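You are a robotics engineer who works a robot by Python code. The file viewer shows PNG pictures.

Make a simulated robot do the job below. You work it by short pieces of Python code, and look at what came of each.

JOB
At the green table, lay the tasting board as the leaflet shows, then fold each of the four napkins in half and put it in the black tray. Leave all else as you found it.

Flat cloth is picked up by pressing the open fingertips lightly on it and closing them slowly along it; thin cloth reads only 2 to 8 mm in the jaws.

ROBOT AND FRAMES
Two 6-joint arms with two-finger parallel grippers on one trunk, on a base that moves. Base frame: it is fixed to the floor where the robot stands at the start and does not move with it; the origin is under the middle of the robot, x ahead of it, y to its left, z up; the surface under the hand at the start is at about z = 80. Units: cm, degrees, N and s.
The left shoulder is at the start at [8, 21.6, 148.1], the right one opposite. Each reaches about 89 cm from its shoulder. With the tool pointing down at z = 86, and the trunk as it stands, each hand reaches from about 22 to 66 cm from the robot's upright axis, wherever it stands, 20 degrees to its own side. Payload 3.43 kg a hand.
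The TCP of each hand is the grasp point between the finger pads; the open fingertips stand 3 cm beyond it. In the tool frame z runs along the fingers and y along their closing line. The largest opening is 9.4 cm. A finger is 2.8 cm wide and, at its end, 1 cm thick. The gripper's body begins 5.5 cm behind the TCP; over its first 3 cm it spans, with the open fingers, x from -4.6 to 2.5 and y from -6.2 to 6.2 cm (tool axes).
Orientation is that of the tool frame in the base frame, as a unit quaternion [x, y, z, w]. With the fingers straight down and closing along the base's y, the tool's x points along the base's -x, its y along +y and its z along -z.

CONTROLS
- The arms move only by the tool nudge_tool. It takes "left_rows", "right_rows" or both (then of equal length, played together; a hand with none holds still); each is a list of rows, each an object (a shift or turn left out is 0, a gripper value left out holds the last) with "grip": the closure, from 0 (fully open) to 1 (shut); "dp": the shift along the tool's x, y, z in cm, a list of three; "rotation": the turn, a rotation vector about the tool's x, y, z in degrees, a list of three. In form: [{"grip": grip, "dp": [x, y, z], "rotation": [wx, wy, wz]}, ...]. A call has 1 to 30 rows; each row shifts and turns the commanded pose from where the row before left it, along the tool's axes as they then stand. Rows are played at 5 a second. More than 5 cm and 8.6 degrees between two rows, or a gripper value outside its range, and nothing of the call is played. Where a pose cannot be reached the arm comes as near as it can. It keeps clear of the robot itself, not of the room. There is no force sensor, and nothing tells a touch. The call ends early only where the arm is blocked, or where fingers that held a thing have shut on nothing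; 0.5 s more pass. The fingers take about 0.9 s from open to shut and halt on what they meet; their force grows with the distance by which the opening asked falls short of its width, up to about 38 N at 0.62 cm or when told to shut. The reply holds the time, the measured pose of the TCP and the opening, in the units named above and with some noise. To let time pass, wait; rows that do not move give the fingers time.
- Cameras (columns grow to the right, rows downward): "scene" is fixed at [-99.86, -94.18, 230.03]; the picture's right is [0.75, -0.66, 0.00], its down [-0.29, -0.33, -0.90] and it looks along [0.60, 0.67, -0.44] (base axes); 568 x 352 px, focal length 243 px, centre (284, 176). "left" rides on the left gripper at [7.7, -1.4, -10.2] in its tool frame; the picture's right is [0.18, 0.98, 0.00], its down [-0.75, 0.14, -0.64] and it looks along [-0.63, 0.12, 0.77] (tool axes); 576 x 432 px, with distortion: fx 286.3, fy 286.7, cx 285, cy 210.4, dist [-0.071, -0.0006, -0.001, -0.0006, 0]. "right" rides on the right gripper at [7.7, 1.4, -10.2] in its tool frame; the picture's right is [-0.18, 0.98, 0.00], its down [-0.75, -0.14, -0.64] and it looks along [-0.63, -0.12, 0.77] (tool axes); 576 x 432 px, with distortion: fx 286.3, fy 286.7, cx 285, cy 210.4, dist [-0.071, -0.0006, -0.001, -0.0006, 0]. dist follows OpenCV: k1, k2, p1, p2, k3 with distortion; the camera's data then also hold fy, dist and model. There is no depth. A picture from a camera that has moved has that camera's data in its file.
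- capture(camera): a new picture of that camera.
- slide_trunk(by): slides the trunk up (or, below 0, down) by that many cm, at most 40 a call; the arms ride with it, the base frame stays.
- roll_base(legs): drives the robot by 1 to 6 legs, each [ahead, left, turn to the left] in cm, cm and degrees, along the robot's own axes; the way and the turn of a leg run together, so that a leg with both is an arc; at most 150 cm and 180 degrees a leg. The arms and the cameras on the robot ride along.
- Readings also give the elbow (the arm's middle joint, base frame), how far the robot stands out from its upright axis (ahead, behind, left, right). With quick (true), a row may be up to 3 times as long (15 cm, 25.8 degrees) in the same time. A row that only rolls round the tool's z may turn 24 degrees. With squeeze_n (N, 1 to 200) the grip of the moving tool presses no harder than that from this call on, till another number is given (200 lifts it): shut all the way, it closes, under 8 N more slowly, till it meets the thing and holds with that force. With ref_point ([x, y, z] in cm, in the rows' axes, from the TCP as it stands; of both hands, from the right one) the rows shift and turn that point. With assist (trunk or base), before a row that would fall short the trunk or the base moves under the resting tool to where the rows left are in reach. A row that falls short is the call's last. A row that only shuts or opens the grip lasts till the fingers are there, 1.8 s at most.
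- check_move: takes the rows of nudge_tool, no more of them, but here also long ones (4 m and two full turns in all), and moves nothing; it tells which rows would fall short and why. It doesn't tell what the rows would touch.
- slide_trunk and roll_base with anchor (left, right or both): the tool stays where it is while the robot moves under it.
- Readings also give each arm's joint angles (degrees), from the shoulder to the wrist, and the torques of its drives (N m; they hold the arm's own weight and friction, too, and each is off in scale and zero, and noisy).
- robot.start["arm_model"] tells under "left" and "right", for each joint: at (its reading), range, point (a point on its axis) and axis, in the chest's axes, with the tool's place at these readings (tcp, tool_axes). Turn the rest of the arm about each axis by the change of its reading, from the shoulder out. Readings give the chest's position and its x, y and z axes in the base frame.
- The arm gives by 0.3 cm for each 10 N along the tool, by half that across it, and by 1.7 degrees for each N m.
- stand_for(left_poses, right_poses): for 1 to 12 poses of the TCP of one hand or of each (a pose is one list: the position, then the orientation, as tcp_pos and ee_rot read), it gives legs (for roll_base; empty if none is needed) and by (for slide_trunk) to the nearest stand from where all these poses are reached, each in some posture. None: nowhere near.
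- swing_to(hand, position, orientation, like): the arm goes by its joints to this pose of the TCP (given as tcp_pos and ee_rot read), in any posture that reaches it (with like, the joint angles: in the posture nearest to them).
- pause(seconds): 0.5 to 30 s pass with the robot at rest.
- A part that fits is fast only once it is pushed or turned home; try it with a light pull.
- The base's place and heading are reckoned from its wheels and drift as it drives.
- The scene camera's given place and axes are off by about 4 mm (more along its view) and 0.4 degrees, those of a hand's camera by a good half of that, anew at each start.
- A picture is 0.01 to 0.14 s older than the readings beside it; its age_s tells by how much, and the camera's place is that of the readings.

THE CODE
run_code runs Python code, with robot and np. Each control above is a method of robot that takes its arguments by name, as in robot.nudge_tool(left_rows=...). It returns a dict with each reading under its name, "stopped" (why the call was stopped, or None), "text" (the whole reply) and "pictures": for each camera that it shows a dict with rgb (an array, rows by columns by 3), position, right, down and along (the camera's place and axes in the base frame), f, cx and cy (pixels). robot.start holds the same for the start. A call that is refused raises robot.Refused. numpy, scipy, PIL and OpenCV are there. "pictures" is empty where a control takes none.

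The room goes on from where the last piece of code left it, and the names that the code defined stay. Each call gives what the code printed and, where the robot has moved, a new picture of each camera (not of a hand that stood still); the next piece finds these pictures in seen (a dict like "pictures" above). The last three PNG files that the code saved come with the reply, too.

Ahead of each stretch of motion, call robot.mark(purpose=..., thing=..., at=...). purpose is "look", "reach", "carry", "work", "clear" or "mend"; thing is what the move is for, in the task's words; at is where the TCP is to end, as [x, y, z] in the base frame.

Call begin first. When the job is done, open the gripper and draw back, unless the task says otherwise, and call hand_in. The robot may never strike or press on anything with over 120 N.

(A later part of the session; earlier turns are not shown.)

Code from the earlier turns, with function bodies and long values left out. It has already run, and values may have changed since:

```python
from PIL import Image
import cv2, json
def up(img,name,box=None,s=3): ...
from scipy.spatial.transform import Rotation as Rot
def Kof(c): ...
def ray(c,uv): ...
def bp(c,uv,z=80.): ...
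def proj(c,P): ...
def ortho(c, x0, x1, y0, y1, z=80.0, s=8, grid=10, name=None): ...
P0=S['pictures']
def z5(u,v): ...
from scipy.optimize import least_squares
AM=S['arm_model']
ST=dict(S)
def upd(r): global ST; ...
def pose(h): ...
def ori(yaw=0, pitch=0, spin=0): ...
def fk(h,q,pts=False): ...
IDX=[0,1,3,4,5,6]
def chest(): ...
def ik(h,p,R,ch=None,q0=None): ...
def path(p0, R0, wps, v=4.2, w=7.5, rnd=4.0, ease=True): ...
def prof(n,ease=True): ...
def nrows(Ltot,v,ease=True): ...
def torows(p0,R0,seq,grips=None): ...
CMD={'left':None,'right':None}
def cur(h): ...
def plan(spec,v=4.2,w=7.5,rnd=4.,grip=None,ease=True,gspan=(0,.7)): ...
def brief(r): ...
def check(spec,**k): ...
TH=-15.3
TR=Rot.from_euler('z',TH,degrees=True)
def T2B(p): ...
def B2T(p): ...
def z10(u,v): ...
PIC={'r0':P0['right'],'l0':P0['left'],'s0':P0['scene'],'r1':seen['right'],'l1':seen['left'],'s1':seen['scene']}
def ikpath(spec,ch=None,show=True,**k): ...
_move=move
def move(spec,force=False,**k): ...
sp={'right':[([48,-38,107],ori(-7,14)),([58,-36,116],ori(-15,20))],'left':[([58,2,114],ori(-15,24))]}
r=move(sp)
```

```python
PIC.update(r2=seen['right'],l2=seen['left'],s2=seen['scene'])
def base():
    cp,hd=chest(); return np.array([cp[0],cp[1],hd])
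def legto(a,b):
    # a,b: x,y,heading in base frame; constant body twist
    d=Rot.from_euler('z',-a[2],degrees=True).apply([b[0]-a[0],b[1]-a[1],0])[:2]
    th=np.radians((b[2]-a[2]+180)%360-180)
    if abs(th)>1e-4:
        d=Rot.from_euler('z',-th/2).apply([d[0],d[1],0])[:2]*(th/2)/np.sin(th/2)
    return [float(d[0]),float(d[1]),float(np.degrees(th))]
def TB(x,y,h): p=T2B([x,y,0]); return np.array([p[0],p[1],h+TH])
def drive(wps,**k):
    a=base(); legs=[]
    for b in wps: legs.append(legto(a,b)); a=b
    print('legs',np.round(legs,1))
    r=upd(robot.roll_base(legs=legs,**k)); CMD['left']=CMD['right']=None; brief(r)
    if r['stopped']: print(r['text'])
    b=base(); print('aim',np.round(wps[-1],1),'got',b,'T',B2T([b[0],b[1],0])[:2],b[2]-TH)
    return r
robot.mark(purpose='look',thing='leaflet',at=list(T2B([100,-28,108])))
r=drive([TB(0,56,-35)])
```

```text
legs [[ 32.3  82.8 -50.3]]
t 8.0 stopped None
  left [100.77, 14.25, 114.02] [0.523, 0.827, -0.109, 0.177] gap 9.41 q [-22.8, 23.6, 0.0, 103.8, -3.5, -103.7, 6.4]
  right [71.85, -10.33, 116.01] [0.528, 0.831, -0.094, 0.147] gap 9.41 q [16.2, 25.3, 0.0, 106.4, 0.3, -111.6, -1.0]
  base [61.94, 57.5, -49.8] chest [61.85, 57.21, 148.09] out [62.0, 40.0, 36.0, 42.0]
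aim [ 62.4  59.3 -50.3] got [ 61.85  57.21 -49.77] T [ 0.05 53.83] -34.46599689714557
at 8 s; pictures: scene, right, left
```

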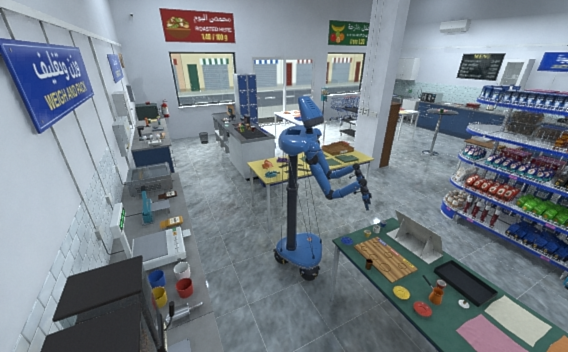

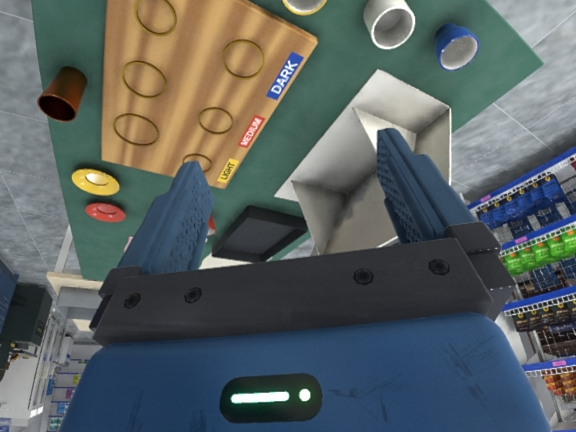

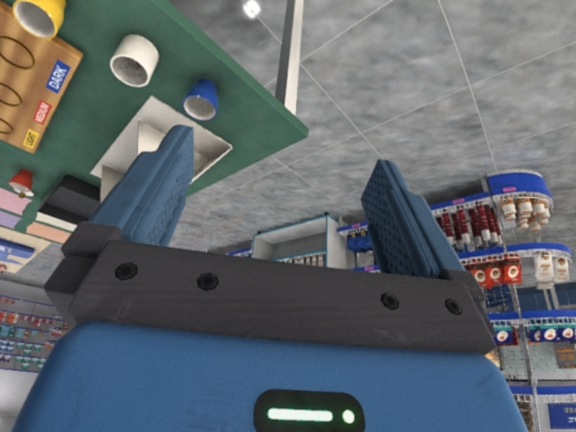

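```python
PIC.update(r3=seen['right'],l3=seen['left'],s3=seen['scene'])
robot.mark(purpose='look',thing='leaflet',at=list(T2B([101,-22,109])))
r=drive([TB(86,41,-98)])
PIC['r4']=robot.capture(camera='right')['pictures']['right']; PIC['l4']=robot.capture(camera='left')['pictures']['left']
Image.fromarray(PIC['l4']['rgb'][::-1,::-1]).save('a.png')
r=move({'left':[(T2B([101,-22,109]),ori(-165+TH,42))]})
im=r['pictures']['left']['rgb']
up(im[::-1,::-1],'b.png',None,2.5)
```

```text
legs [[ 48.8  77.4 -63.5]]
t 13.9 stopped None
  left [121.35, -33.14, 113.97] [0.876, 0.436, -0.185, 0.094] gap 9.41 q [-22.8, 23.6, 0.0, 103.8, -3.5, -103.7, 6.4]
  right [86.2, -18.83, 116.02] [0.882, 0.437, -0.157, 0.076] gap 9.41 q [16.2, 25.3, 0.0, 106.4, 0.3, -111.6, -1.0]
  base [141.31, 20.95, -112.3] chest [141.53, 21.18, 148.08] out [62.0, 38.0, 35.0, 42.0]
aim [ 141.4   22.2 -113.3] got [ 141.53   21.18 -112.28] T [86.41 40.1 ] -96.98445778055851
left 10 rows maxerr 0.0 margin [ 86.  83.  40. 121.  12. 101.] end [  16.   23.    0.   88.   43. -102.  -71.]
t 16.2 stopped None
  left [139.16, -42.59, 109.08] [0.933, -0.004, -0.36, -0.002] gap 9.41 q [15.8, 23.2, 0.0, 88.0, 43.0, -101.7, -71.3]
  right [86.16, -18.81, 116.0] [0.882, 0.437, -0.157, 0.076] gap 9.41 q [16.2, 25.3, 0.0, 106.4, 0.3, -111.6, -1.0]
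  base [141.31, 20.96, -112.3] chest [141.49, 21.19, 148.08] out [66.0, 38.0, 41.0, 42.0]
NOTE ["left joints allow a turn about the tool's z of: [100.0, -240.0]"]
Traceback (most recent call last):
  File "code9", line 8, in <module>
    im=r['pictures']['left']['rgb']
       ~~~~~~~~~~~~~^^^^^^^^
KeyError: 'left'
at 16 s; pictures: scene, right, left, a.png
```

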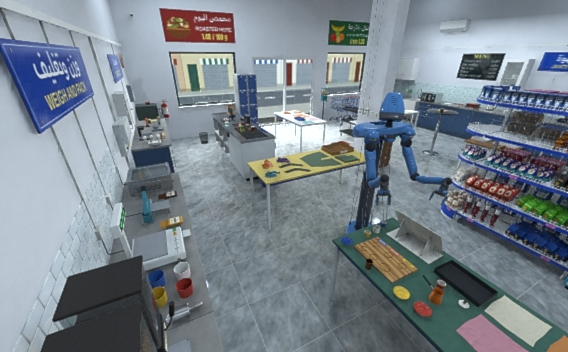

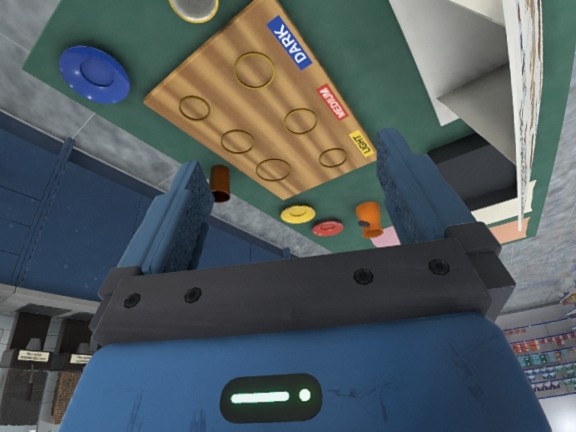

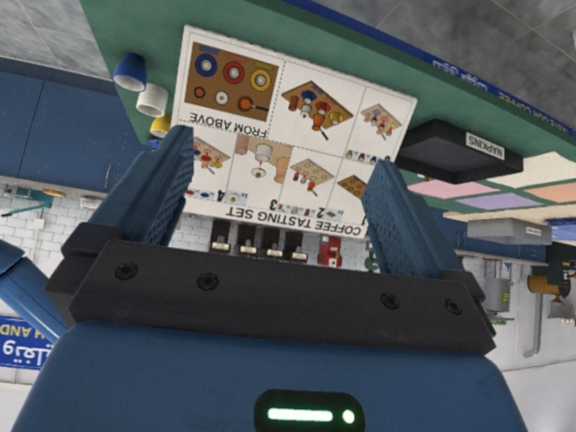

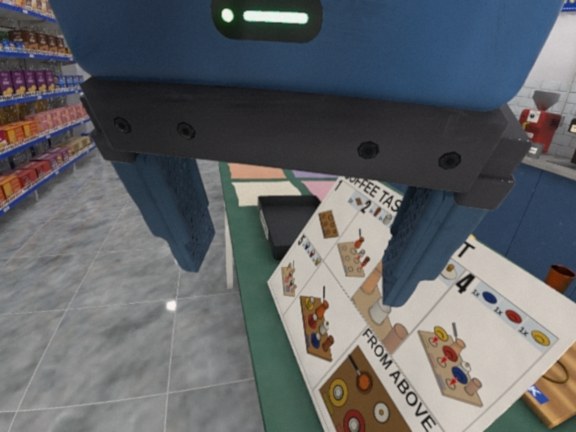

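```python
def cap(h,n=1):
    cs=[robot.capture(camera=h)['pictures'][h] for i in range(n)]
    c=dict(cs[-1])
    if n>1:
        c['rgb']=np.mean([x['rgb'].astype(float) for x in cs],0).round().astype('u1')
        for k in('position','right','down','along'): c[k]=np.mean([x[k] for x in cs],0)
    return c
PIC['l5']=cap('left',8); PIC['r5']=cap('right',4)
def tri(obs):
    A=np.zeros((3,3)); b=np.zeros(3); L=[]
    for c,uv in obs:
        d=ray(c,uv)[0]; d/=np.linalg.norm(d); M=np.eye(3)-np.outer(d,d); A+=M; b+=M@c['position']; L.append((M,c['position']))
    p=np.linalg.solve(A,b); return p,[round(float(np.linalg.norm(M@(p-o))),2) for M,o in L]
BL,e=tri([(PIC['l5'],(417,98)),(PIC['l4'],(575-267,431-281))]); print(BL,B2T(BL),e)
def planeview(c,o,ex,ey,W,H,s,name):
    X,Y=np.meshgrid(np.arange(0,W,1/s),np.arange(0,H,1/s))
    P=o+X[...,None]*ex+Y[...,None]*ey
    uv=proj(c,P.reshape(-1,3)).reshape(X.shape+(2,)).astype('f4')
    im=cv2.remap(c['rgb'],uv[...,0],uv[...,1],cv2.INTER_LANCZOS4); Image.fromarray(im).save(name); return im
ex=TR.apply([0,1,0]); ey=TR.apply([np.sin(np.radians(28)),0,-np.cos(np.radians(28))])
o=BL-ey*31-ex*2
planeview(PIC['l5'],o,ex,ey,47,33,30,'a.png')
planeview(PIC['l4'],o,ex,ey,47,33,30,'b.png');
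```

```text
[105.83 -68.58  80.16] [ 75.66 -55.89  80.16] [0.13, 0.13]
at 16 s; pictures: a.png, b.png
```

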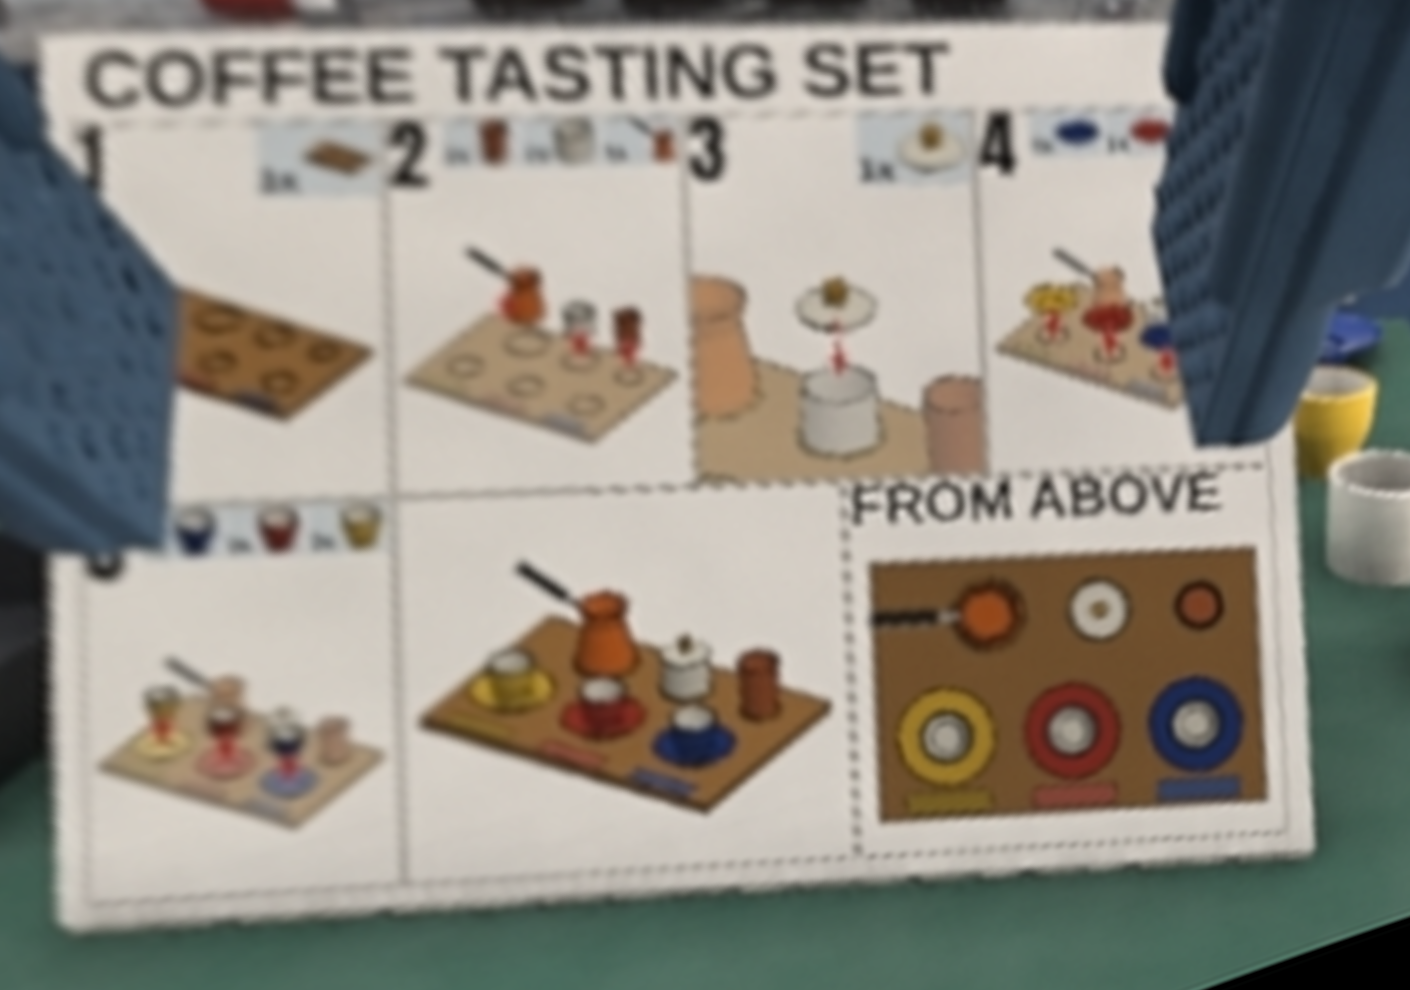

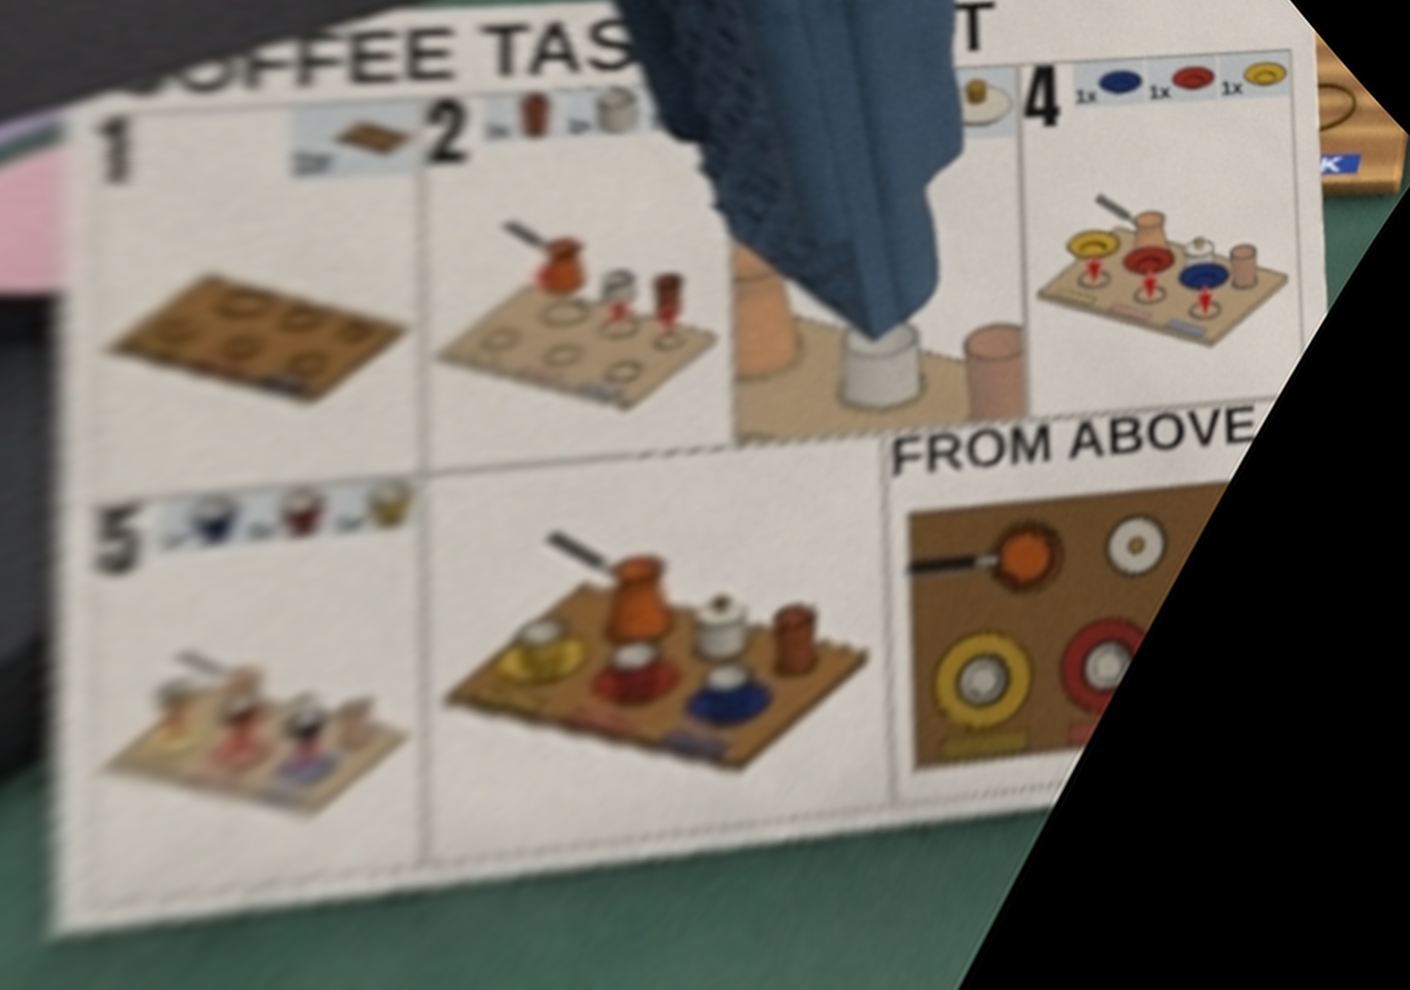

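```python
def orthoT(c,x0,x1,y0,y1,z=80.,s=8,grid=10,name=None):
    d=dict(c); d['position']=B2T(c['position'])
    for k in('right','down','along'): d[k]=TR.inv().apply(c[k])
    return ortho(d,x0,x1,y0,y1,z,s,grid,name)
up(PIC['r1']['rgb'],'a.png',None,2.5)
up(PIC['r2']['rgb'],'b.png',(0,0,576,260),2.5)
up(PIC['r3']['rgb'],'c.png',(0,0,576,290),2.5)
```

```text
at 16 s; pictures: a.png, b.png, c.png
```

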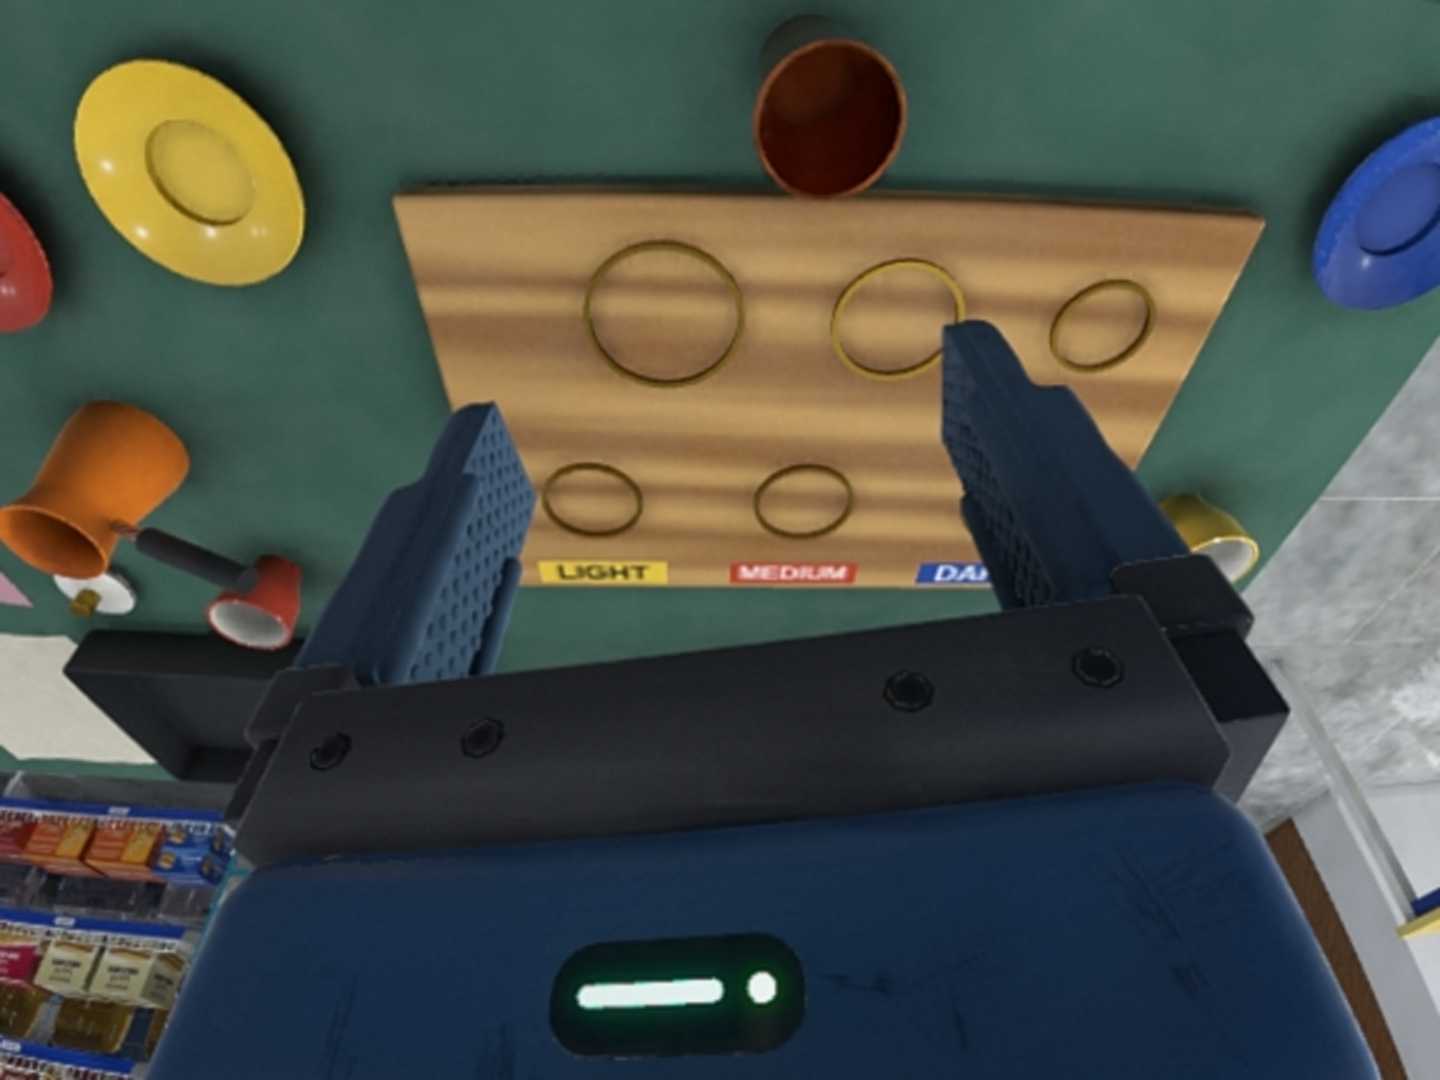

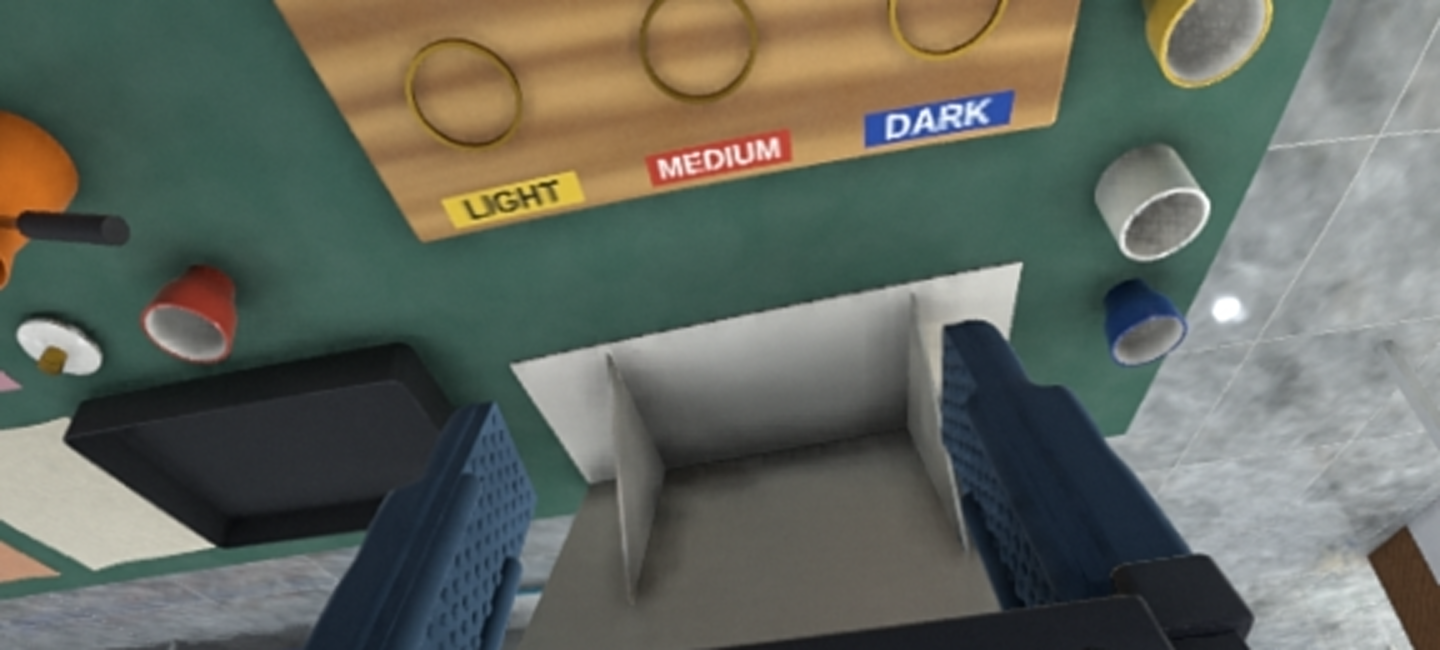

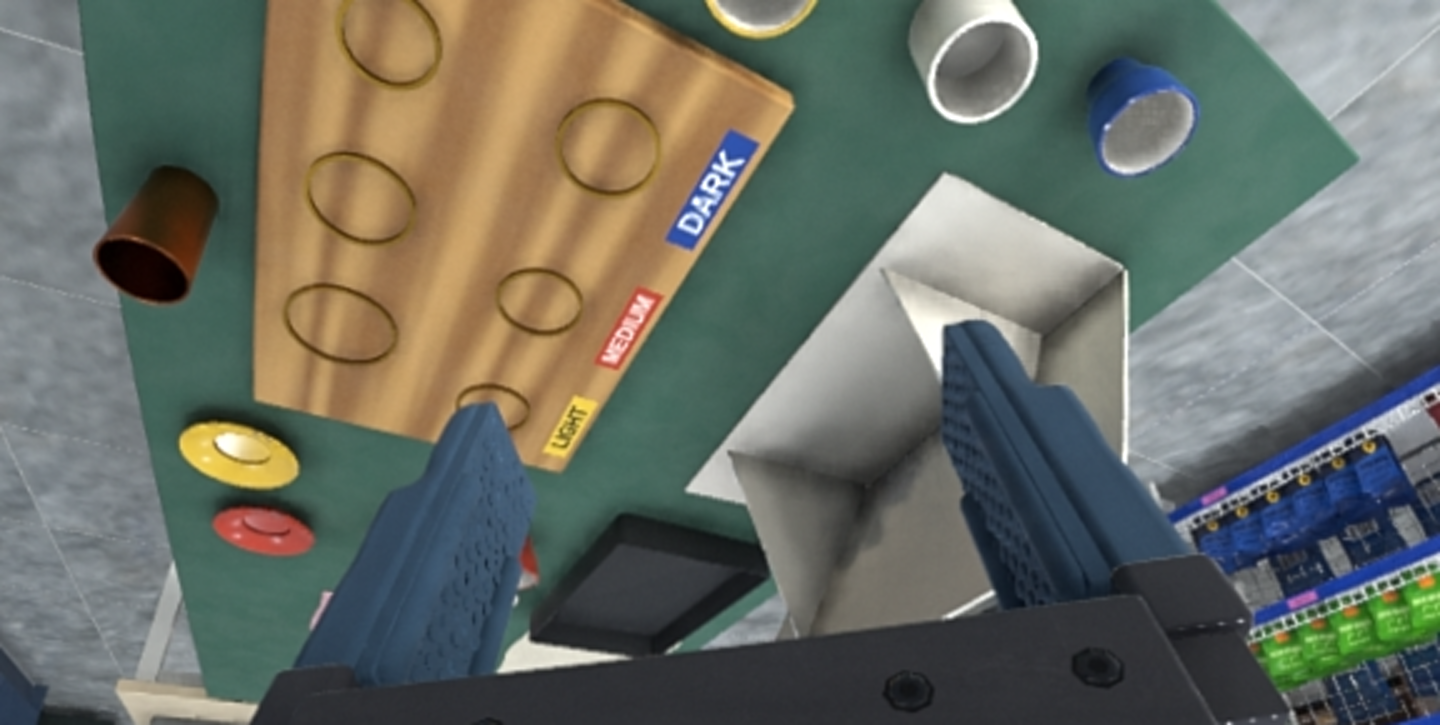

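```python
def Z(u,v,s=2.5,o=(0,0)): return (o[0]+(u+.5)/s-.5,o[1]+(v+.5)/s-.5)
def T3(name,obs):
    p,e=tri([(PIC[k],uv) for k,uv in obs]); print(name,'B',p,'T',B2T(p),e); return p
O={}
O['ringP']=T3('ringP',[('r0',(278.5,199)),('r1',Z(664,314))])
O['ringP']=T3('ringP',[('r0',(278.5,199)),('r1',Z(664,314)),('r3',Z(341,323)),('r4',(273,170))])
O['ringS']=T3('ringS',[('r1',Z(899,320)),('r3',Z(361,198)),('r4',(237,141))])
O['ringT']=T3('ringT',[('r1',Z(1102,326)),('l0',(90,172)),('l1',(96,79))])
O['ringY']=T3('ringY',[('r1',Z(592,500)),('r2',Z(464,94))])
O['ringR']=T3('ringR',[('r1',Z(803,501)),('r2',Z(698,42)),('l2',(36,28))])
O['ringB']=T3('ringB',[('l1',(101,160)),('l2',(124,41)),('r3',Z(608,147))])
T3('board c1',[('r1',Z(394,198)),('r0',(178,152)),('r3',Z(255,398))])
T3('board c2',[('r1',Z(1265,222)),('r0',(504,179)),('l1',(157,43))])
T3('board c3',[('r2',Z(1056,122)),('l2',(180,93))])
T3('stand c',[('r2',Z(1022,263)),('r3',Z(946,173))])
T3('stand c2',[('r2',Z(511,365)),('l2',(4,111))])
O['tumb']=T3('tumb',[('r1',Z(830,118)),('r0',(352,150)),('r3',Z(145,269))])
O['sugar']=T3('sugar',[('r2',Z(1164,224)),('l2',(221,138))])
O['cupB']=T3('cupB',[('r2',Z(1148,340)),('l2',(233,173))])
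O['cupY']=T3('cupY',[('r2',Z(1216,30)),('l2',(209,84))])
O['cupR']=T3('cupR',[('r2',Z(188,332)),('r1',Z(250,622)),('s0',z5(607,465))])
O['lid']=T3('lid',[('r2',Z(60,347)),('r1',Z(95,592)),('s0',z5(720,570))])
O['pot']=T3('pot',[('r1',Z(52,540)),('r0',(22,268)),('s0',z5(590,507))])
O['hend']=T3('hend',[('r1',Z(248,580)),('r2',Z(115,231)),('s0',z5(518,428))])
O['sY']=T3('sY',[('r1',Z(190,172)),('r0',(97,136)),('s0',z5(408,513))])
O['sB']=T3('sB',[('l0',(243,168)),('l1',(229,57))])
O['sR']=T3('sR',[('r3',Z(264,531)),('s0',z5(514,595))])
```

```text
ringP B [ 51.3  -43.04  80.97] T [ 16.32 -45.65  80.97] [0.06, 0.06]
ringP B [ 53.16 -44.76  79.59] T [ 18.57 -46.82  79.59] [1.62, 1.62, 0.25, 2.99]
ringS B [ 56.18 -33.12  80.22] T [ 18.41 -34.79  80.22] [2.08, 0.33, 2.33]
ringT B [ 57.14 -21.02  81.43] T [ 16.15 -22.87  81.43] [0.13, 0.12, 0.07]
ringY B [ 62.68 -51.54  80.94] T [ 29.54 -50.84  80.94] [0.1, 0.1]
ringR B [ 65.85 -38.41  81.4 ] T [ 29.14 -37.35  81.4 ] [0.09, 0.27, 0.22]
ringB B [ 71.43 -27.29  78.72] T [ 31.58 -25.15  78.72] [0.39, 0.44, 0.45]
board c1 B [ 43.49 -54.92  78.98] T [ 11.93 -59.17  78.98] [0.77, 0.58, 1.29]
board c2 B [ 53.31 -13.15  80.83] T [ 10.38 -16.29  80.83] [0.19, 0.08, 0.24]
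board c3 B [ 79.66 -20.61  81.45] T [ 37.76 -16.53  81.45] [0.1, 0.1]
stand c B [ 94.08 -23.16  78.39] T [ 52.34 -15.19  78.39] [0.46, 0.46]
stand c2 B [ 82.01 -63.6   80.42] T [ 51.37 -57.38  80.42] [0.12, 0.12]
tumb B [ 43.31 -34.42  86.08] T [  6.34 -39.44  86.08] [0.82, 0.64, 1.45]
sugar B [ 87.98 -14.98  84.55] T [44.3  -8.91 84.55] [0.1, 0.1]
cupB B [ 99.52 -15.51  84.75] T [55.58 -6.38 84.75] [0.07, 0.07]
cupY B [ 75.11 -13.06  85.03] T [ 31.38 -10.45  85.03] [0.04, 0.04]
cupR B [ 64.41 -77.34  85.1 ] T [ 38.02 -75.28  85.1 ] [0.13, 0.46, 0.33]
lid B [ 61.97 -92.96  80.97] T [ 39.79 -90.99  80.97] [0.08, 0.24, 0.32]
pot B [ 51.28 -78.62  88.5 ] T [ 25.7  -79.98  88.5 ] [0.13, 0.34, 0.44]
hend B [ 55.69 -67.31  90.57] T [ 26.96 -67.9   90.57] [0.44, 0.15, 0.31]
sY B [ 38.37 -61.26  82.02] T [  8.66 -66.63  82.02] [0.11, 0.27, 0.37]
sB B [53.76 -5.29 81.5 ] T [ 8.73 -8.59 81.5 ] [0.05, 0.05]
sR B [ 39.57 -76.62  80.7 ] T [ 13.87 -81.14  80.7 ] [1.15, 1.15]
at 16 s; pictures: none, as the robot has not moved
```

```python
def crop(c,ctr,half=45,s=5,circ=None):
    u,v=int(round(ctr[0])),int(round(ctr[1]))
    im=cv2.copyMakeBorder(c['rgb'],200,200,200,200,cv2.BORDER_CONSTANT)
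    u=int(np.clip(u,-100,676)); v=int(np.clip(v,-100,532))
    a=im[200+v-half:200+v+half,200+u-half:200+u+half]
    a=np.ascontiguousarray(cv2.resize(a,None,fx=s,fy=s,interpolation=cv2.INTER_CUBIC))
    for cc in (circ or []):
        uv=proj(c,cpts(cc,48))
        for q in uv:
            cv2.circle(a,(int(round((q[0]-u+half+.5)*s-.5)),int(round((q[1]-v+half+.5)*s-.5))),1,(255,0,255),-1)
    return a
def cpts(cc,n=72):
    t=np.linspace(0,2*np.pi,n,endpoint=False)
    return np.c_[cc[0]+cc[3]*np.cos(t),cc[1]+cc[3]*np.sin(t),np.full(n,cc[2])]
def sheet(ims,name,cols=3):
    H=max(i.shape[0] for i in ims); W=max(i.shape[1] for i in ims); rws=(len(ims)+cols-1)//cols
    o=np.zeros((H*rws,W*cols,3),'u1')
    for k,i in enumerate(ims): o[k//cols*H:k//cols*H+i.shape[0],k%cols*W:k%cols*W+i.shape[1]]=i
    Image.fromarray(o).save(name)
def edgepts(c,cc,k=3.,n=72):
    im=cv2.GaussianBlur(c['rgb'].astype('f4'),(0,0),.6)
    uv=proj(c,cpts(cc,n)); tg=np.roll(uv,-1,0)-np.roll(uv,1,0); nr=np.c_[tg[:,1],-tg[:,0]]; nr/=np.linalg.norm(nr,axis=1)[:,None]+1e-9
    ds=np.arange(-k,k+.01,.25); P=uv[:,None]+nr[:,None]*ds[None,:,None]
    V=cv2.remap(im,P[...,0].astype('f4'),P[...,1].astype('f4'),cv2.INTER_CUBIC)
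    G=np.linalg.norm(np.gradient(V,axis=1),axis=2); j=G.argmax(1)
    ok=(j>0)&(j<len(ds)-1)&(uv[:,0]>3)&(uv[:,0]<c['rgb'].shape[1]-4)&(uv[:,1]>3)&(uv[:,1]<c['rgb'].shape[0]-4)&(G.max(1)>1.5)
    return P[np.arange(n),j][ok]
def fitc(cs,cc,fix=(),ks=(4,2.5,1.5),show=True):
    cc=np.array(cc,float); fr=[i for i in range(4) if i not in fix]
    for k in ks:
        E=[(c,ray(c,edgepts(c,cc,k))) for c in cs]
        def f(x):
            d=cc.copy(); d[fr]=x; o=[]
            for c,r in E:
                p=c['position']+r*((d[2]-c['position'][2])/r[:,2])[:,None]
                o.append(np.hypot(p[:,0]-d[0],p[:,1]-d[1])-d[3])
            return np.concatenate(o)
        s=least_squares(f,cc[fr],loss='cauchy',f_scale=.06); cc[fr]=s.x
    if show: print(cc,'T',B2T(cc[:3])[:2],'n',len(s.fun),'med',np.median(abs(s.fun)).round(3))
    return cc
a=fitc([PIC['l0'],PIC['l1']],[53.76,-5.29,81.6,5.1]); a2=fitc([PIC['l0'],PIC['l1']],[53.76,-5.29,80.9,2.45])
b=fitc([PIC['r0'],PIC['r1']],[38.37,-61.26,81.8,5.1]); b2=fitc([PIC['r0'],PIC['r1']],[38.37,-61.26,81,2.45])
sheet([crop(PIC['l0'],(243,168),60,4,[a,a2]),crop(PIC['l1'],(229,57),60,4,[a,a2]),crop(PIC['r0'],(97,136),60,4,[b,b2]),crop(PIC['r1'],(76,69),60,4,[b,b2]),crop(PIC['r5'],(95,73),48,5),crop(PIC['r5'],(312,220),40,6)],'a.png')
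sheet([crop(PIC['l0'],(243,168),60,6),crop(PIC['r0'],(97,136),60,6)],'b.png',2)
sheet([crop(PIC['s3'],(300,220),90,4),crop(cap('scene',6),(380,170),90,4)],'c.png',2)
```

```text
[54.25 -5.33 81.76  5.16] T [ 9.22 -8.5 ] n 140 med 0.025
[54.28 -5.37 80.74  2.52] T [ 9.26 -8.53] n 141 med 0.021
[ 38.81 -62.23  80.97   5.23] T [  9.35 -67.46] n 140 med 0.04
[ 38.8  -62.25  79.99   2.55] T [  9.34 -67.48] n 142 med 0.036
at 16 s; pictures: a.png, b.png, c.png
```

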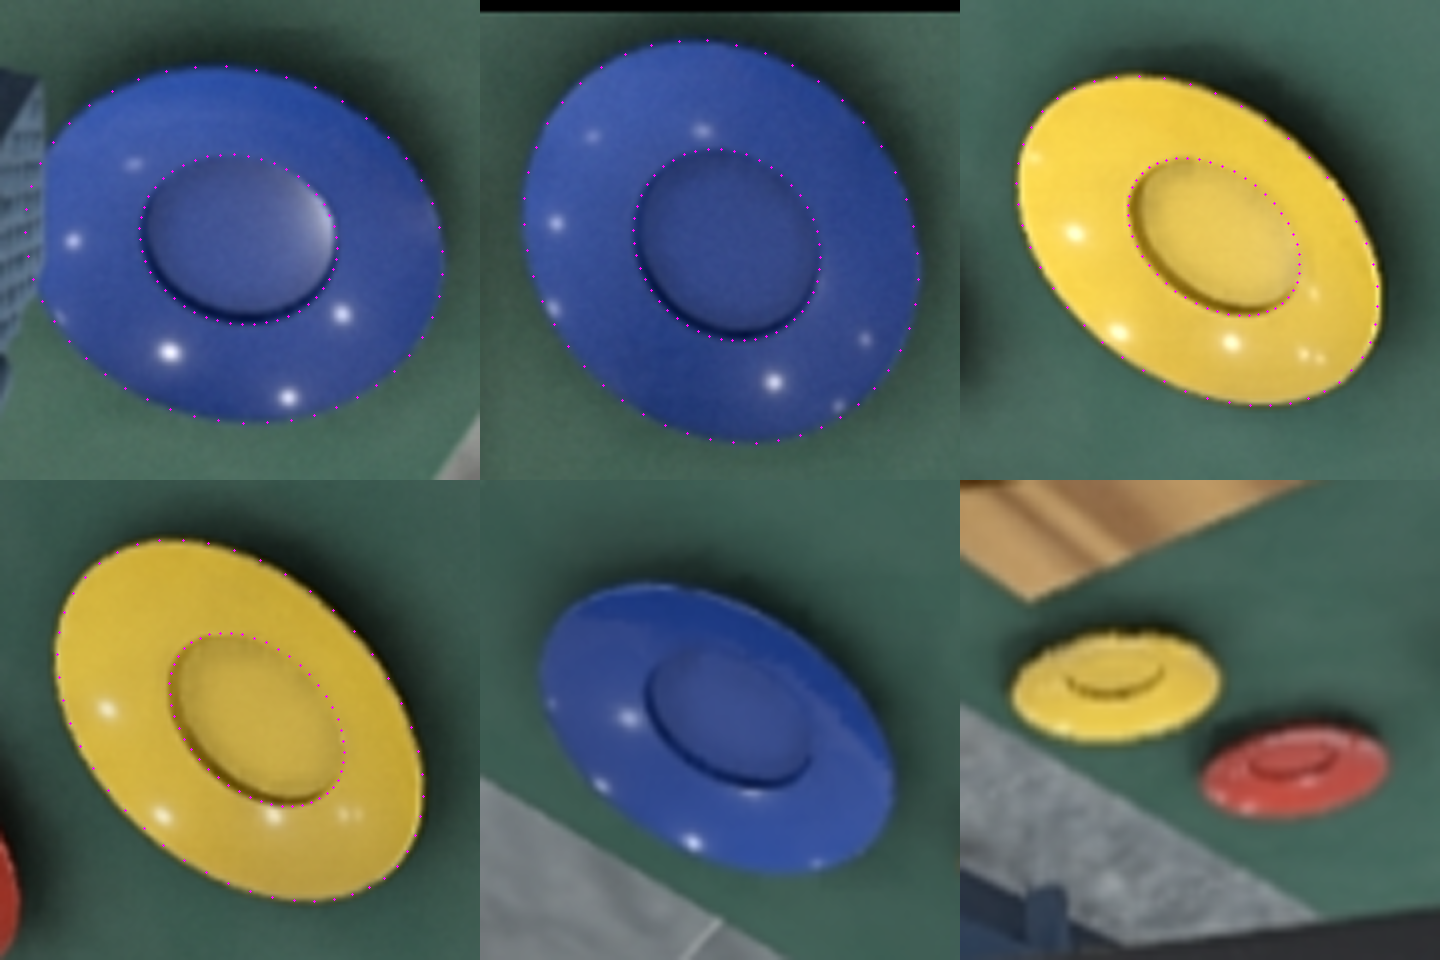

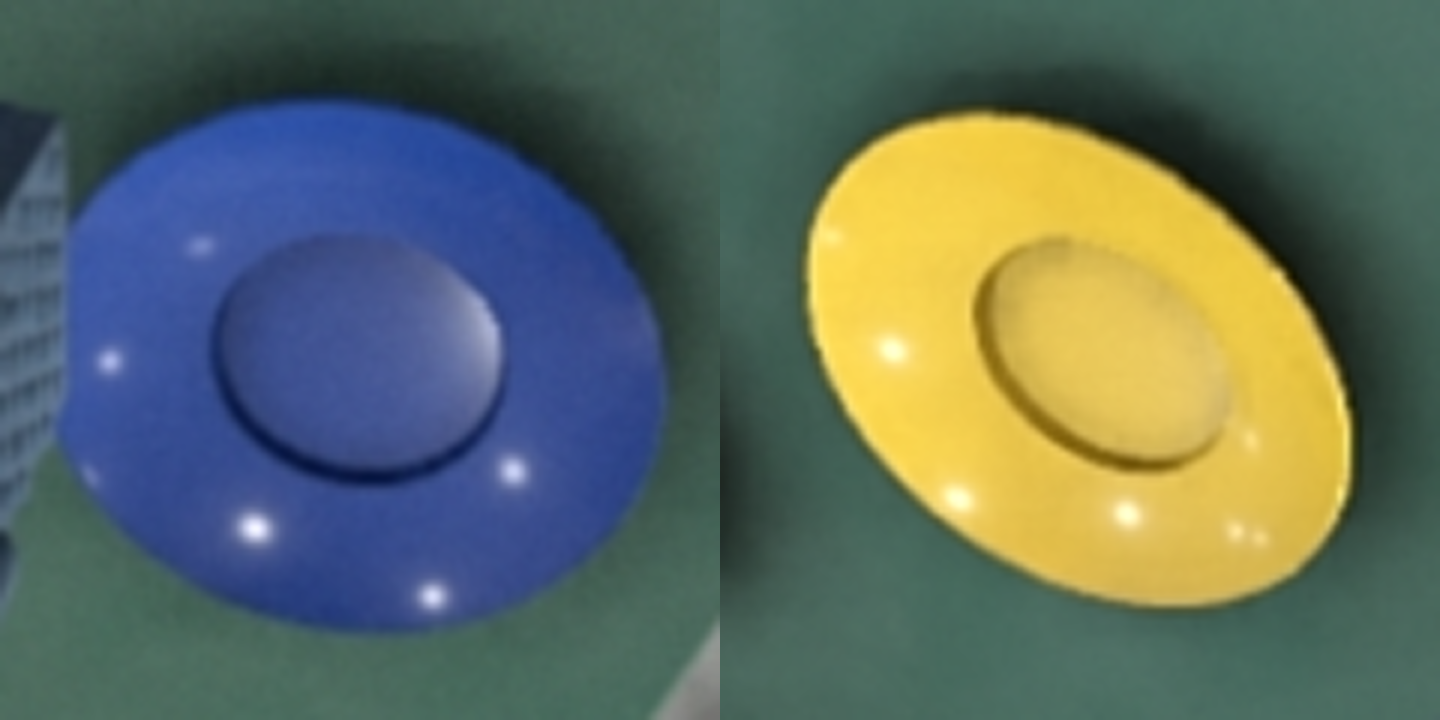

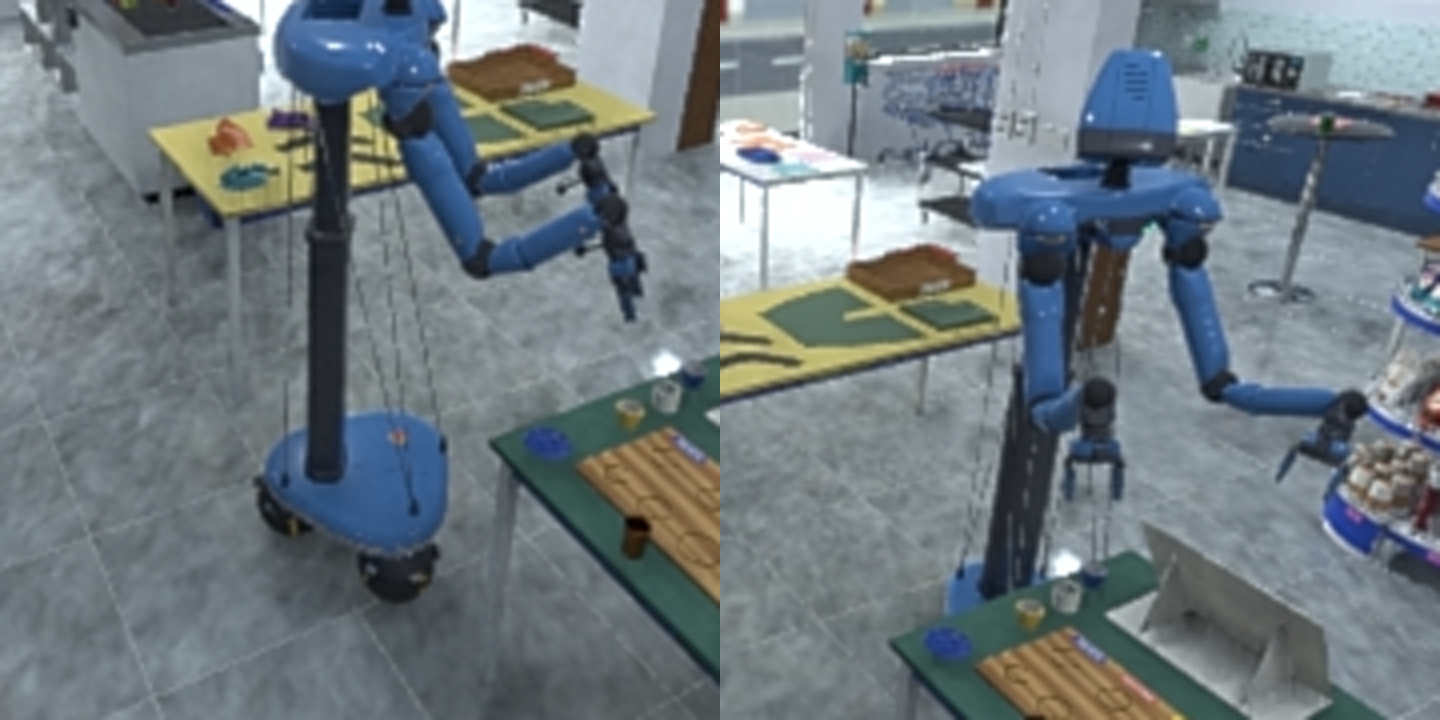

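```python
def ridgepts(c,cc,k=3.,n=72):
    im=cv2.GaussianBlur(c['rgb'].astype('f4'),(0,0),.5)
    uv=proj(c,cpts(cc,n)); tg=np.roll(uv,-1,0)-np.roll(uv,1,0); nr=np.c_[tg[:,1],-tg[:,0]]; nr/=np.linalg.norm(nr,axis=1)[:,None]+1e-9
    K=k+3; ds=np.arange(-K,K+.01,.25); P=uv[:,None]+nr[:,None]*ds[None,:,None]
    V=cv2.remap(im,P[...,0].astype('f4'),P[...,1].astype('f4'),cv2.INTER_CUBIC)
    wood=(V[:,[0,-1],0]>V[:,[0,-1],2]*1.25).all(1)
    f=V[...,2]; g=np.zeros_like(f); m=11
    g[:,m:-m]=(f[:,:-2*m]+f[:,2*m:])/2-f[:,m:-m]
    j=g.argmax(1)
    ok=wood&(g.max(1)>8)&(uv[:,0]>5)&(uv[:,0]<570)&(uv[:,1]>5)&(uv[:,1]<426)
    return P[np.arange(n),j][ok]
def fit1(c,cc,ring=False,ks=(6,3,2),freer=True):
    cc=np.array(cc,float); fr=[0,1,3] if freer else [0,1]
    for it,k in enumerate(ks):
        e=(ridgepts if ring else edgepts)(c,cc,k)
        if len(e)<18: return None
        p=bp(c,e,cc[2]); ff=[0,1] if it==0 else fr
        def f(x):
            d=cc.copy(); d[ff]=x; return np.hypot(p[:,0]-d[0],p[:,1]-d[1])-d[3]
        s=least_squares(f,cc[ff],loss='cauchy',f_scale=.15 if it==0 else .06); cc[ff]=s.x
    return cc,int((abs(s.fun)<.12).sum())
OBS=[] # view, landmark, uv
LM={}; RAD={}
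def addc(view,name,uv,z,r,ring=False,ks=(5,3,2)):
    c=PIC[view]; p=bp(c,uv,z); o=fit1(c,[p[0],p[1],z,r],ring,ks)
    if o is None or o[1]<30: print('skip',view,name,o); return
    cc,n=o; OBS.append((view,name,proj(c,cc[:3])[0],.4)); LM.setdefault(name,cc[:3].copy()); RAD.setdefault(name,[]).append(round(cc[3],2)); return cc
def addp(view,name,uv,z,sg=.8):
    OBS.append((view,name,np.array(uv,float),sg)); LM.setdefault(name,bp(PIC[view],uv,z))
zb=81.25
for v,uv in[('r0',(278.5,199)),('r1',Z(664,314)),('r3',Z(341,323)),('r5',(273,170))]: addc(v,'ringP',uv,zb,4.05,True)
for v,uv in[('r0',(366,206)),('r1',Z(899,320)),('r3',Z(361,198)),('r5',(237,141))]: addc(v,'ringS',uv,zb,3.3,True)
for v,uv in[('r1',Z(1102,326)),('l0',(90,172)),('l1',(96,79)),('r3',Z(389,34)),('r5',(195,107))]: addc(v,'ringT',uv,zb,2.7,True)
for v,uv in[('r1',Z(592,500)),('r2',Z(464,94)),('r5',(333,158))]: addc(v,'ringY',uv,zb,2.9,True)
for v,uv in[('r1',Z(803,501)),('r2',Z(698,42)),('l2',(36,28)),('r3',Z(539,301)),('r5',(300,121))]: addc(v,'ringR',uv,zb,2.9,True)
for v,uv in[('l1',(101,160)),('l2',(124,41)),('r3',Z(608,147)),('r5',(254,69))]: addc(v,'ringB',uv,zb,2.9,True)
for v,uv in[('l0',(243,168)),('l1',(229,57)),('r5',(95,74))]: addc(v,'sB',uv,81.7,5.15)
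for v,uv in[('r0',(97,136)),('r1',Z(190,172)),('r3',Z(238,454)),('r5',(297,213))]: addc(v,'sY',uv,81.7,5.15)
for v,uv in[('r3',Z(264,531)),('r5',(327,228))]: addc(v,'sR',uv,81.7,5.15,ks=(2,2))
for v,uv in[('r1',Z(830,118)),('r0',(352,150)),('r3',Z(145,269))]: addc(v,'tumb',uv,87.3,2.5,ks=(3,2))
for v,uv in[('r2',Z(1164,224)),('l2',(221,138)),('r3',Z(982,71)),('l3',(130,70))]: addp(v,'sugar',uv,84.6)
for v,uv in[('r2',Z(1148,340)),('l2',(233,173)),('r3',Z(1147,130)),('l3',(200,107))]: addp(v,'cupB',uv,84.8)
for v,uv in[('r2',Z(1216,30)),('l2',(209,84))]: addp(v,'cupY',uv,84.8)
for v,uv in[('r2',Z(188,332)),('r1',Z(250,622))]: addp(v,'cupR',uv,84.8)
for v,uv in[('r1',Z(394,198)),('r0',(178,152)),('r3',Z(255,398))]: addp(v,'c1',uv,zb)
for v,uv in[('r1',Z(1265,222)),('r0',(504,179)),('l1',(157,43)),('r5',(144,102))]: addp(v,'c2',uv,zb)
for v,uv in[('r2',Z(1056,122)),('l2',(180,93)),('r3',Z(792,107))]: addp(v,'c3',uv,zb)
for v,uv in[('r2',Z(422,241)),('r3',Z(563,471))]: addp(v,'c4',uv,zb)
for v,uv in[('r2',Z(1022,263)),('r3',Z(946,173)),('l3',(152,96))]: addp(v,'st1',uv,80.3)
for v,uv in[('r2',Z(511,365)),('l2',(4,111)),('r3',Z(687,491)),('l3',(90,173))]: addp(v,'st2',uv,80.3)
for v,uv in[('r2',Z(1125,435)),('l2',(257,198)),('r3',Z(1358,158)),('l3',(308,134))]: addp(v,'tFL',uv,80,1.5)
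for v,uv in[('l0',(362,122)),('r5',(24,68))]: addp(v,'tNL',uv,80,1.5)
print(RAD)
STAND={k:0 for k in('r0','r1','r2','l0','l1','l2')}; STAND.update(r3=1,l3=1,r4=2,l4=2,r5=2,l5=2)
CAL={'r':np.zeros(6),'l':np.zeros(6)}; SC={0:np.zeros(3)}
def fixcam(c,cal,sc=None):
    M=np.array([c['right'],c['down'],c['along']]).T
    U,_,Vt=np.linalg.svd(M); M=U@Vt
    p=c['position']+M@cal[:3]; M=M@Rot.from_rotvec(np.radians(cal[3:])).as_matrix()
    if sc is not None:
        Rz=Rot.from_euler('z',sc[2],degrees=True).as_matrix(); o=np.array([60,-35,0.])
        p=Rz@(p-o)+o+[sc[0],sc[1],0]; M=Rz@M
    d=dict(c); d.update(position=p,right=M[:,0],down=M[:,1],along=M[:,2]); return d
def BA(show=True):
    names=sorted({o[1] for o in OBS}); sts=sorted({STAND[o[0]] for o in OBS}-{0}); views=sorted({o[0] for o in OBS})
    x0=np.r_[CAL['r'],CAL['l'],np.concatenate([SC.get(s,np.zeros(3)) for s in sts]),np.concatenate([LM[n] for n in names]),np.zeros(6*len(views))]
    n1=12+3*len(sts); n2=n1+3*len(names)
    def un(x): return {'r':x[:6],'l':x[6:12]},{0:np.zeros(3),**{s:x[12+3*i:15+3*i] for i,s in enumerate(sts)}},{n:x[n1+3*i:n1+3+3*i] for i,n in enumerate(names)}
    byv={v:[o for o in OBS if o[0]==v] for v in views}
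    def f(x,det=False):
        cal,sc,lm=un(x); out=[]; D={}
        for i,v in enumerate(views):
            c=fixcam(PIC[v],cal[v[0]]+x[n2+6*i:n2+6+6*i],sc[STAND[v]])
            e=proj(c,[lm[o[1]] for o in byv[v]])-np.array([o[2] for o in byv[v]]); D[v]=e
            out.append((e/np.array([o[3] for o in byv[v]])[:,None]).ravel())
        if det: return D
        out.append(x[:12]/np.tile([.2,.2,.25,.23,.23,.23],2)); out.append(x[n2:]/np.tile([.05,.05,.05,.08,.08,.08],len(views)))
        zr=np.array([lm[n][2] for n in names if n.startswith('ring')]); out.append((zr-zr.mean())/.02)
        zs=np.array([lm[n][2] for n in('sB','sY','sR')]); out.append((zs-zs.mean())/.03)
        zs=np.array([lm[n][2] for n in('cupB','cupY','cupR')]); out.append((zs-zs.mean())/.05)
        zs=np.array([lm[n][2] for n in('c1','c2','c3','c4')]); out.append((zs-zr.mean()+.05)/.08)
        return np.concatenate(out)
    s=least_squares(f,x0,loss='soft_l1',f_scale=1.5,max_nfev=40)
    cal,sc,lm=un(s.x); CAL.update(cal); SC.update(sc); LM.update(lm)
    if show:
        print('cal',CAL,'\nstands',SC)
        for n in names: print(n,LM[n],'T',B2T(LM[n]))
        for v,e in f(s.x,True).items(): print(v,'rms',np.sqrt((e**2).mean()).round(2),'max',abs(e).max().round(1),end='; ')
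BA()
```

```text
{'ringP': [np.float64(3.91), np.float64(3.9), np.float64(3.93), np.float64(3.93)], 'ringS': [np.float64(3.22), np.float64(3.22), np.float64(3.22), np.float64(3.23)], 'ringT': [np.float64(2.54), np.float64(2.57), np.float64(2.57), np.float64(2.52), np.float64(2.54)], 'ringY': [np.float64(3.0), np.float64(3.01), np.float64(3.03)], 'ringR': [np.float64(3.03), np.float64(3.04), np.float64(3.05), np.float64(3.03), np.float64(3.04)], 'ringB': [np.float64(3.05), np.float64(3.07), np.float64(3.03), np.float64(3.0)], 'sB': [np.float64(5.15), np.float64(5.18), np.float64(5.15)], 'sY': [np.float64(5.11), np.float64(5.13), np.float64(5.19), np.float64(5.22)], 'sR': [np.float64(5.15), np.float64(5.15)], 'tumb': [np.float64(2.46), np.float64(2.49), np.float64(2.44)]}
cal {'r': array([ 0.03, -0.09, -0.33, -0.14, -0.17,  0.04]), 'l': array([-0.07, -0.  ,  0.13, -0.11,  0.18,  0.03])} 
stands {0: array([0., 0., 0.]), 1: array([-1.96,  0.19, -1.58]), 2: array([-2.92,  3.12, -3.5 ])}
c1 [ 42.09 -53.32  81.23] T [ 10.15 -58.    81.23]
c2 [ 53.25 -13.18  81.07] T [ 10.33 -16.33  81.07]
c3 [ 79.84 -20.55  81.28] T [ 37.92 -16.43  81.28]
c4 [ 68.83 -60.67  81.24] T [ 37.89 -58.03  81.24]
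cupB [ 99.72 -15.36  84.71] T [55.72 -6.17 84.71]
cupR [ 64.35 -78.03  84.72] T [ 38.14 -75.96  84.72]
cupY [ 75.29 -12.89  84.74] T [ 31.51 -10.24  84.74]
ringB [ 69.68 -25.41  81.31] T [ 29.4  -23.79  81.31]
ringP [ 51.21 -43.15  81.31] T [ 16.27 -45.78  81.31]
ringR [ 66.05 -38.45  81.31] T [ 29.35 -37.33  81.31]
ringS [ 54.37 -31.57  81.31] T [ 16.26 -33.78  81.31]
ringT [ 57.38 -20.97  81.32] T [ 16.37 -22.76  81.32]
ringY [ 62.43 -51.46  81.31] T [ 29.28 -50.83  81.31]
sB [54.48 -5.32 81.51] T [ 9.43 -8.43 81.51]
sR [ 36.73 -76.66  81.5 ] T [ 11.14 -81.92  81.5 ]
sY [ 38.48 -62.01  81.51] T [  8.97 -67.33  81.51]
st1 [ 91.96 -23.35  79.86] T [ 50.35 -15.93  79.86]
st2 [ 82.48 -64.09  79.88] T [ 51.95 -57.73  79.88]
sugar [ 88.26 -14.85  84.39] T [44.53 -8.71 84.39]
tFL [121.92 -14.67  79.12] T [76.96  0.35 79.12]
tNL [47.82  5.37 79.39] T [ 0.2   0.13 79.39]
tumb [ 42.34 -34.04  87.26] T [  5.31 -39.34  87.26]
l0 rms 0.31 max 0.7; l1 rms 1.04 max 2.6; l2 rms 0.51 max 1.1; l3 rms 0.29 max 0.5; r0 rms 0.24 max 0.6; r1 rms 0.25 max 0.8; r2 rms 0.36 max 1.1; r3 rms 0.34 max 0.8; r5 rms 0.38 max 1.2;
at 16 s; pictures: none, as the robot has not moved
```

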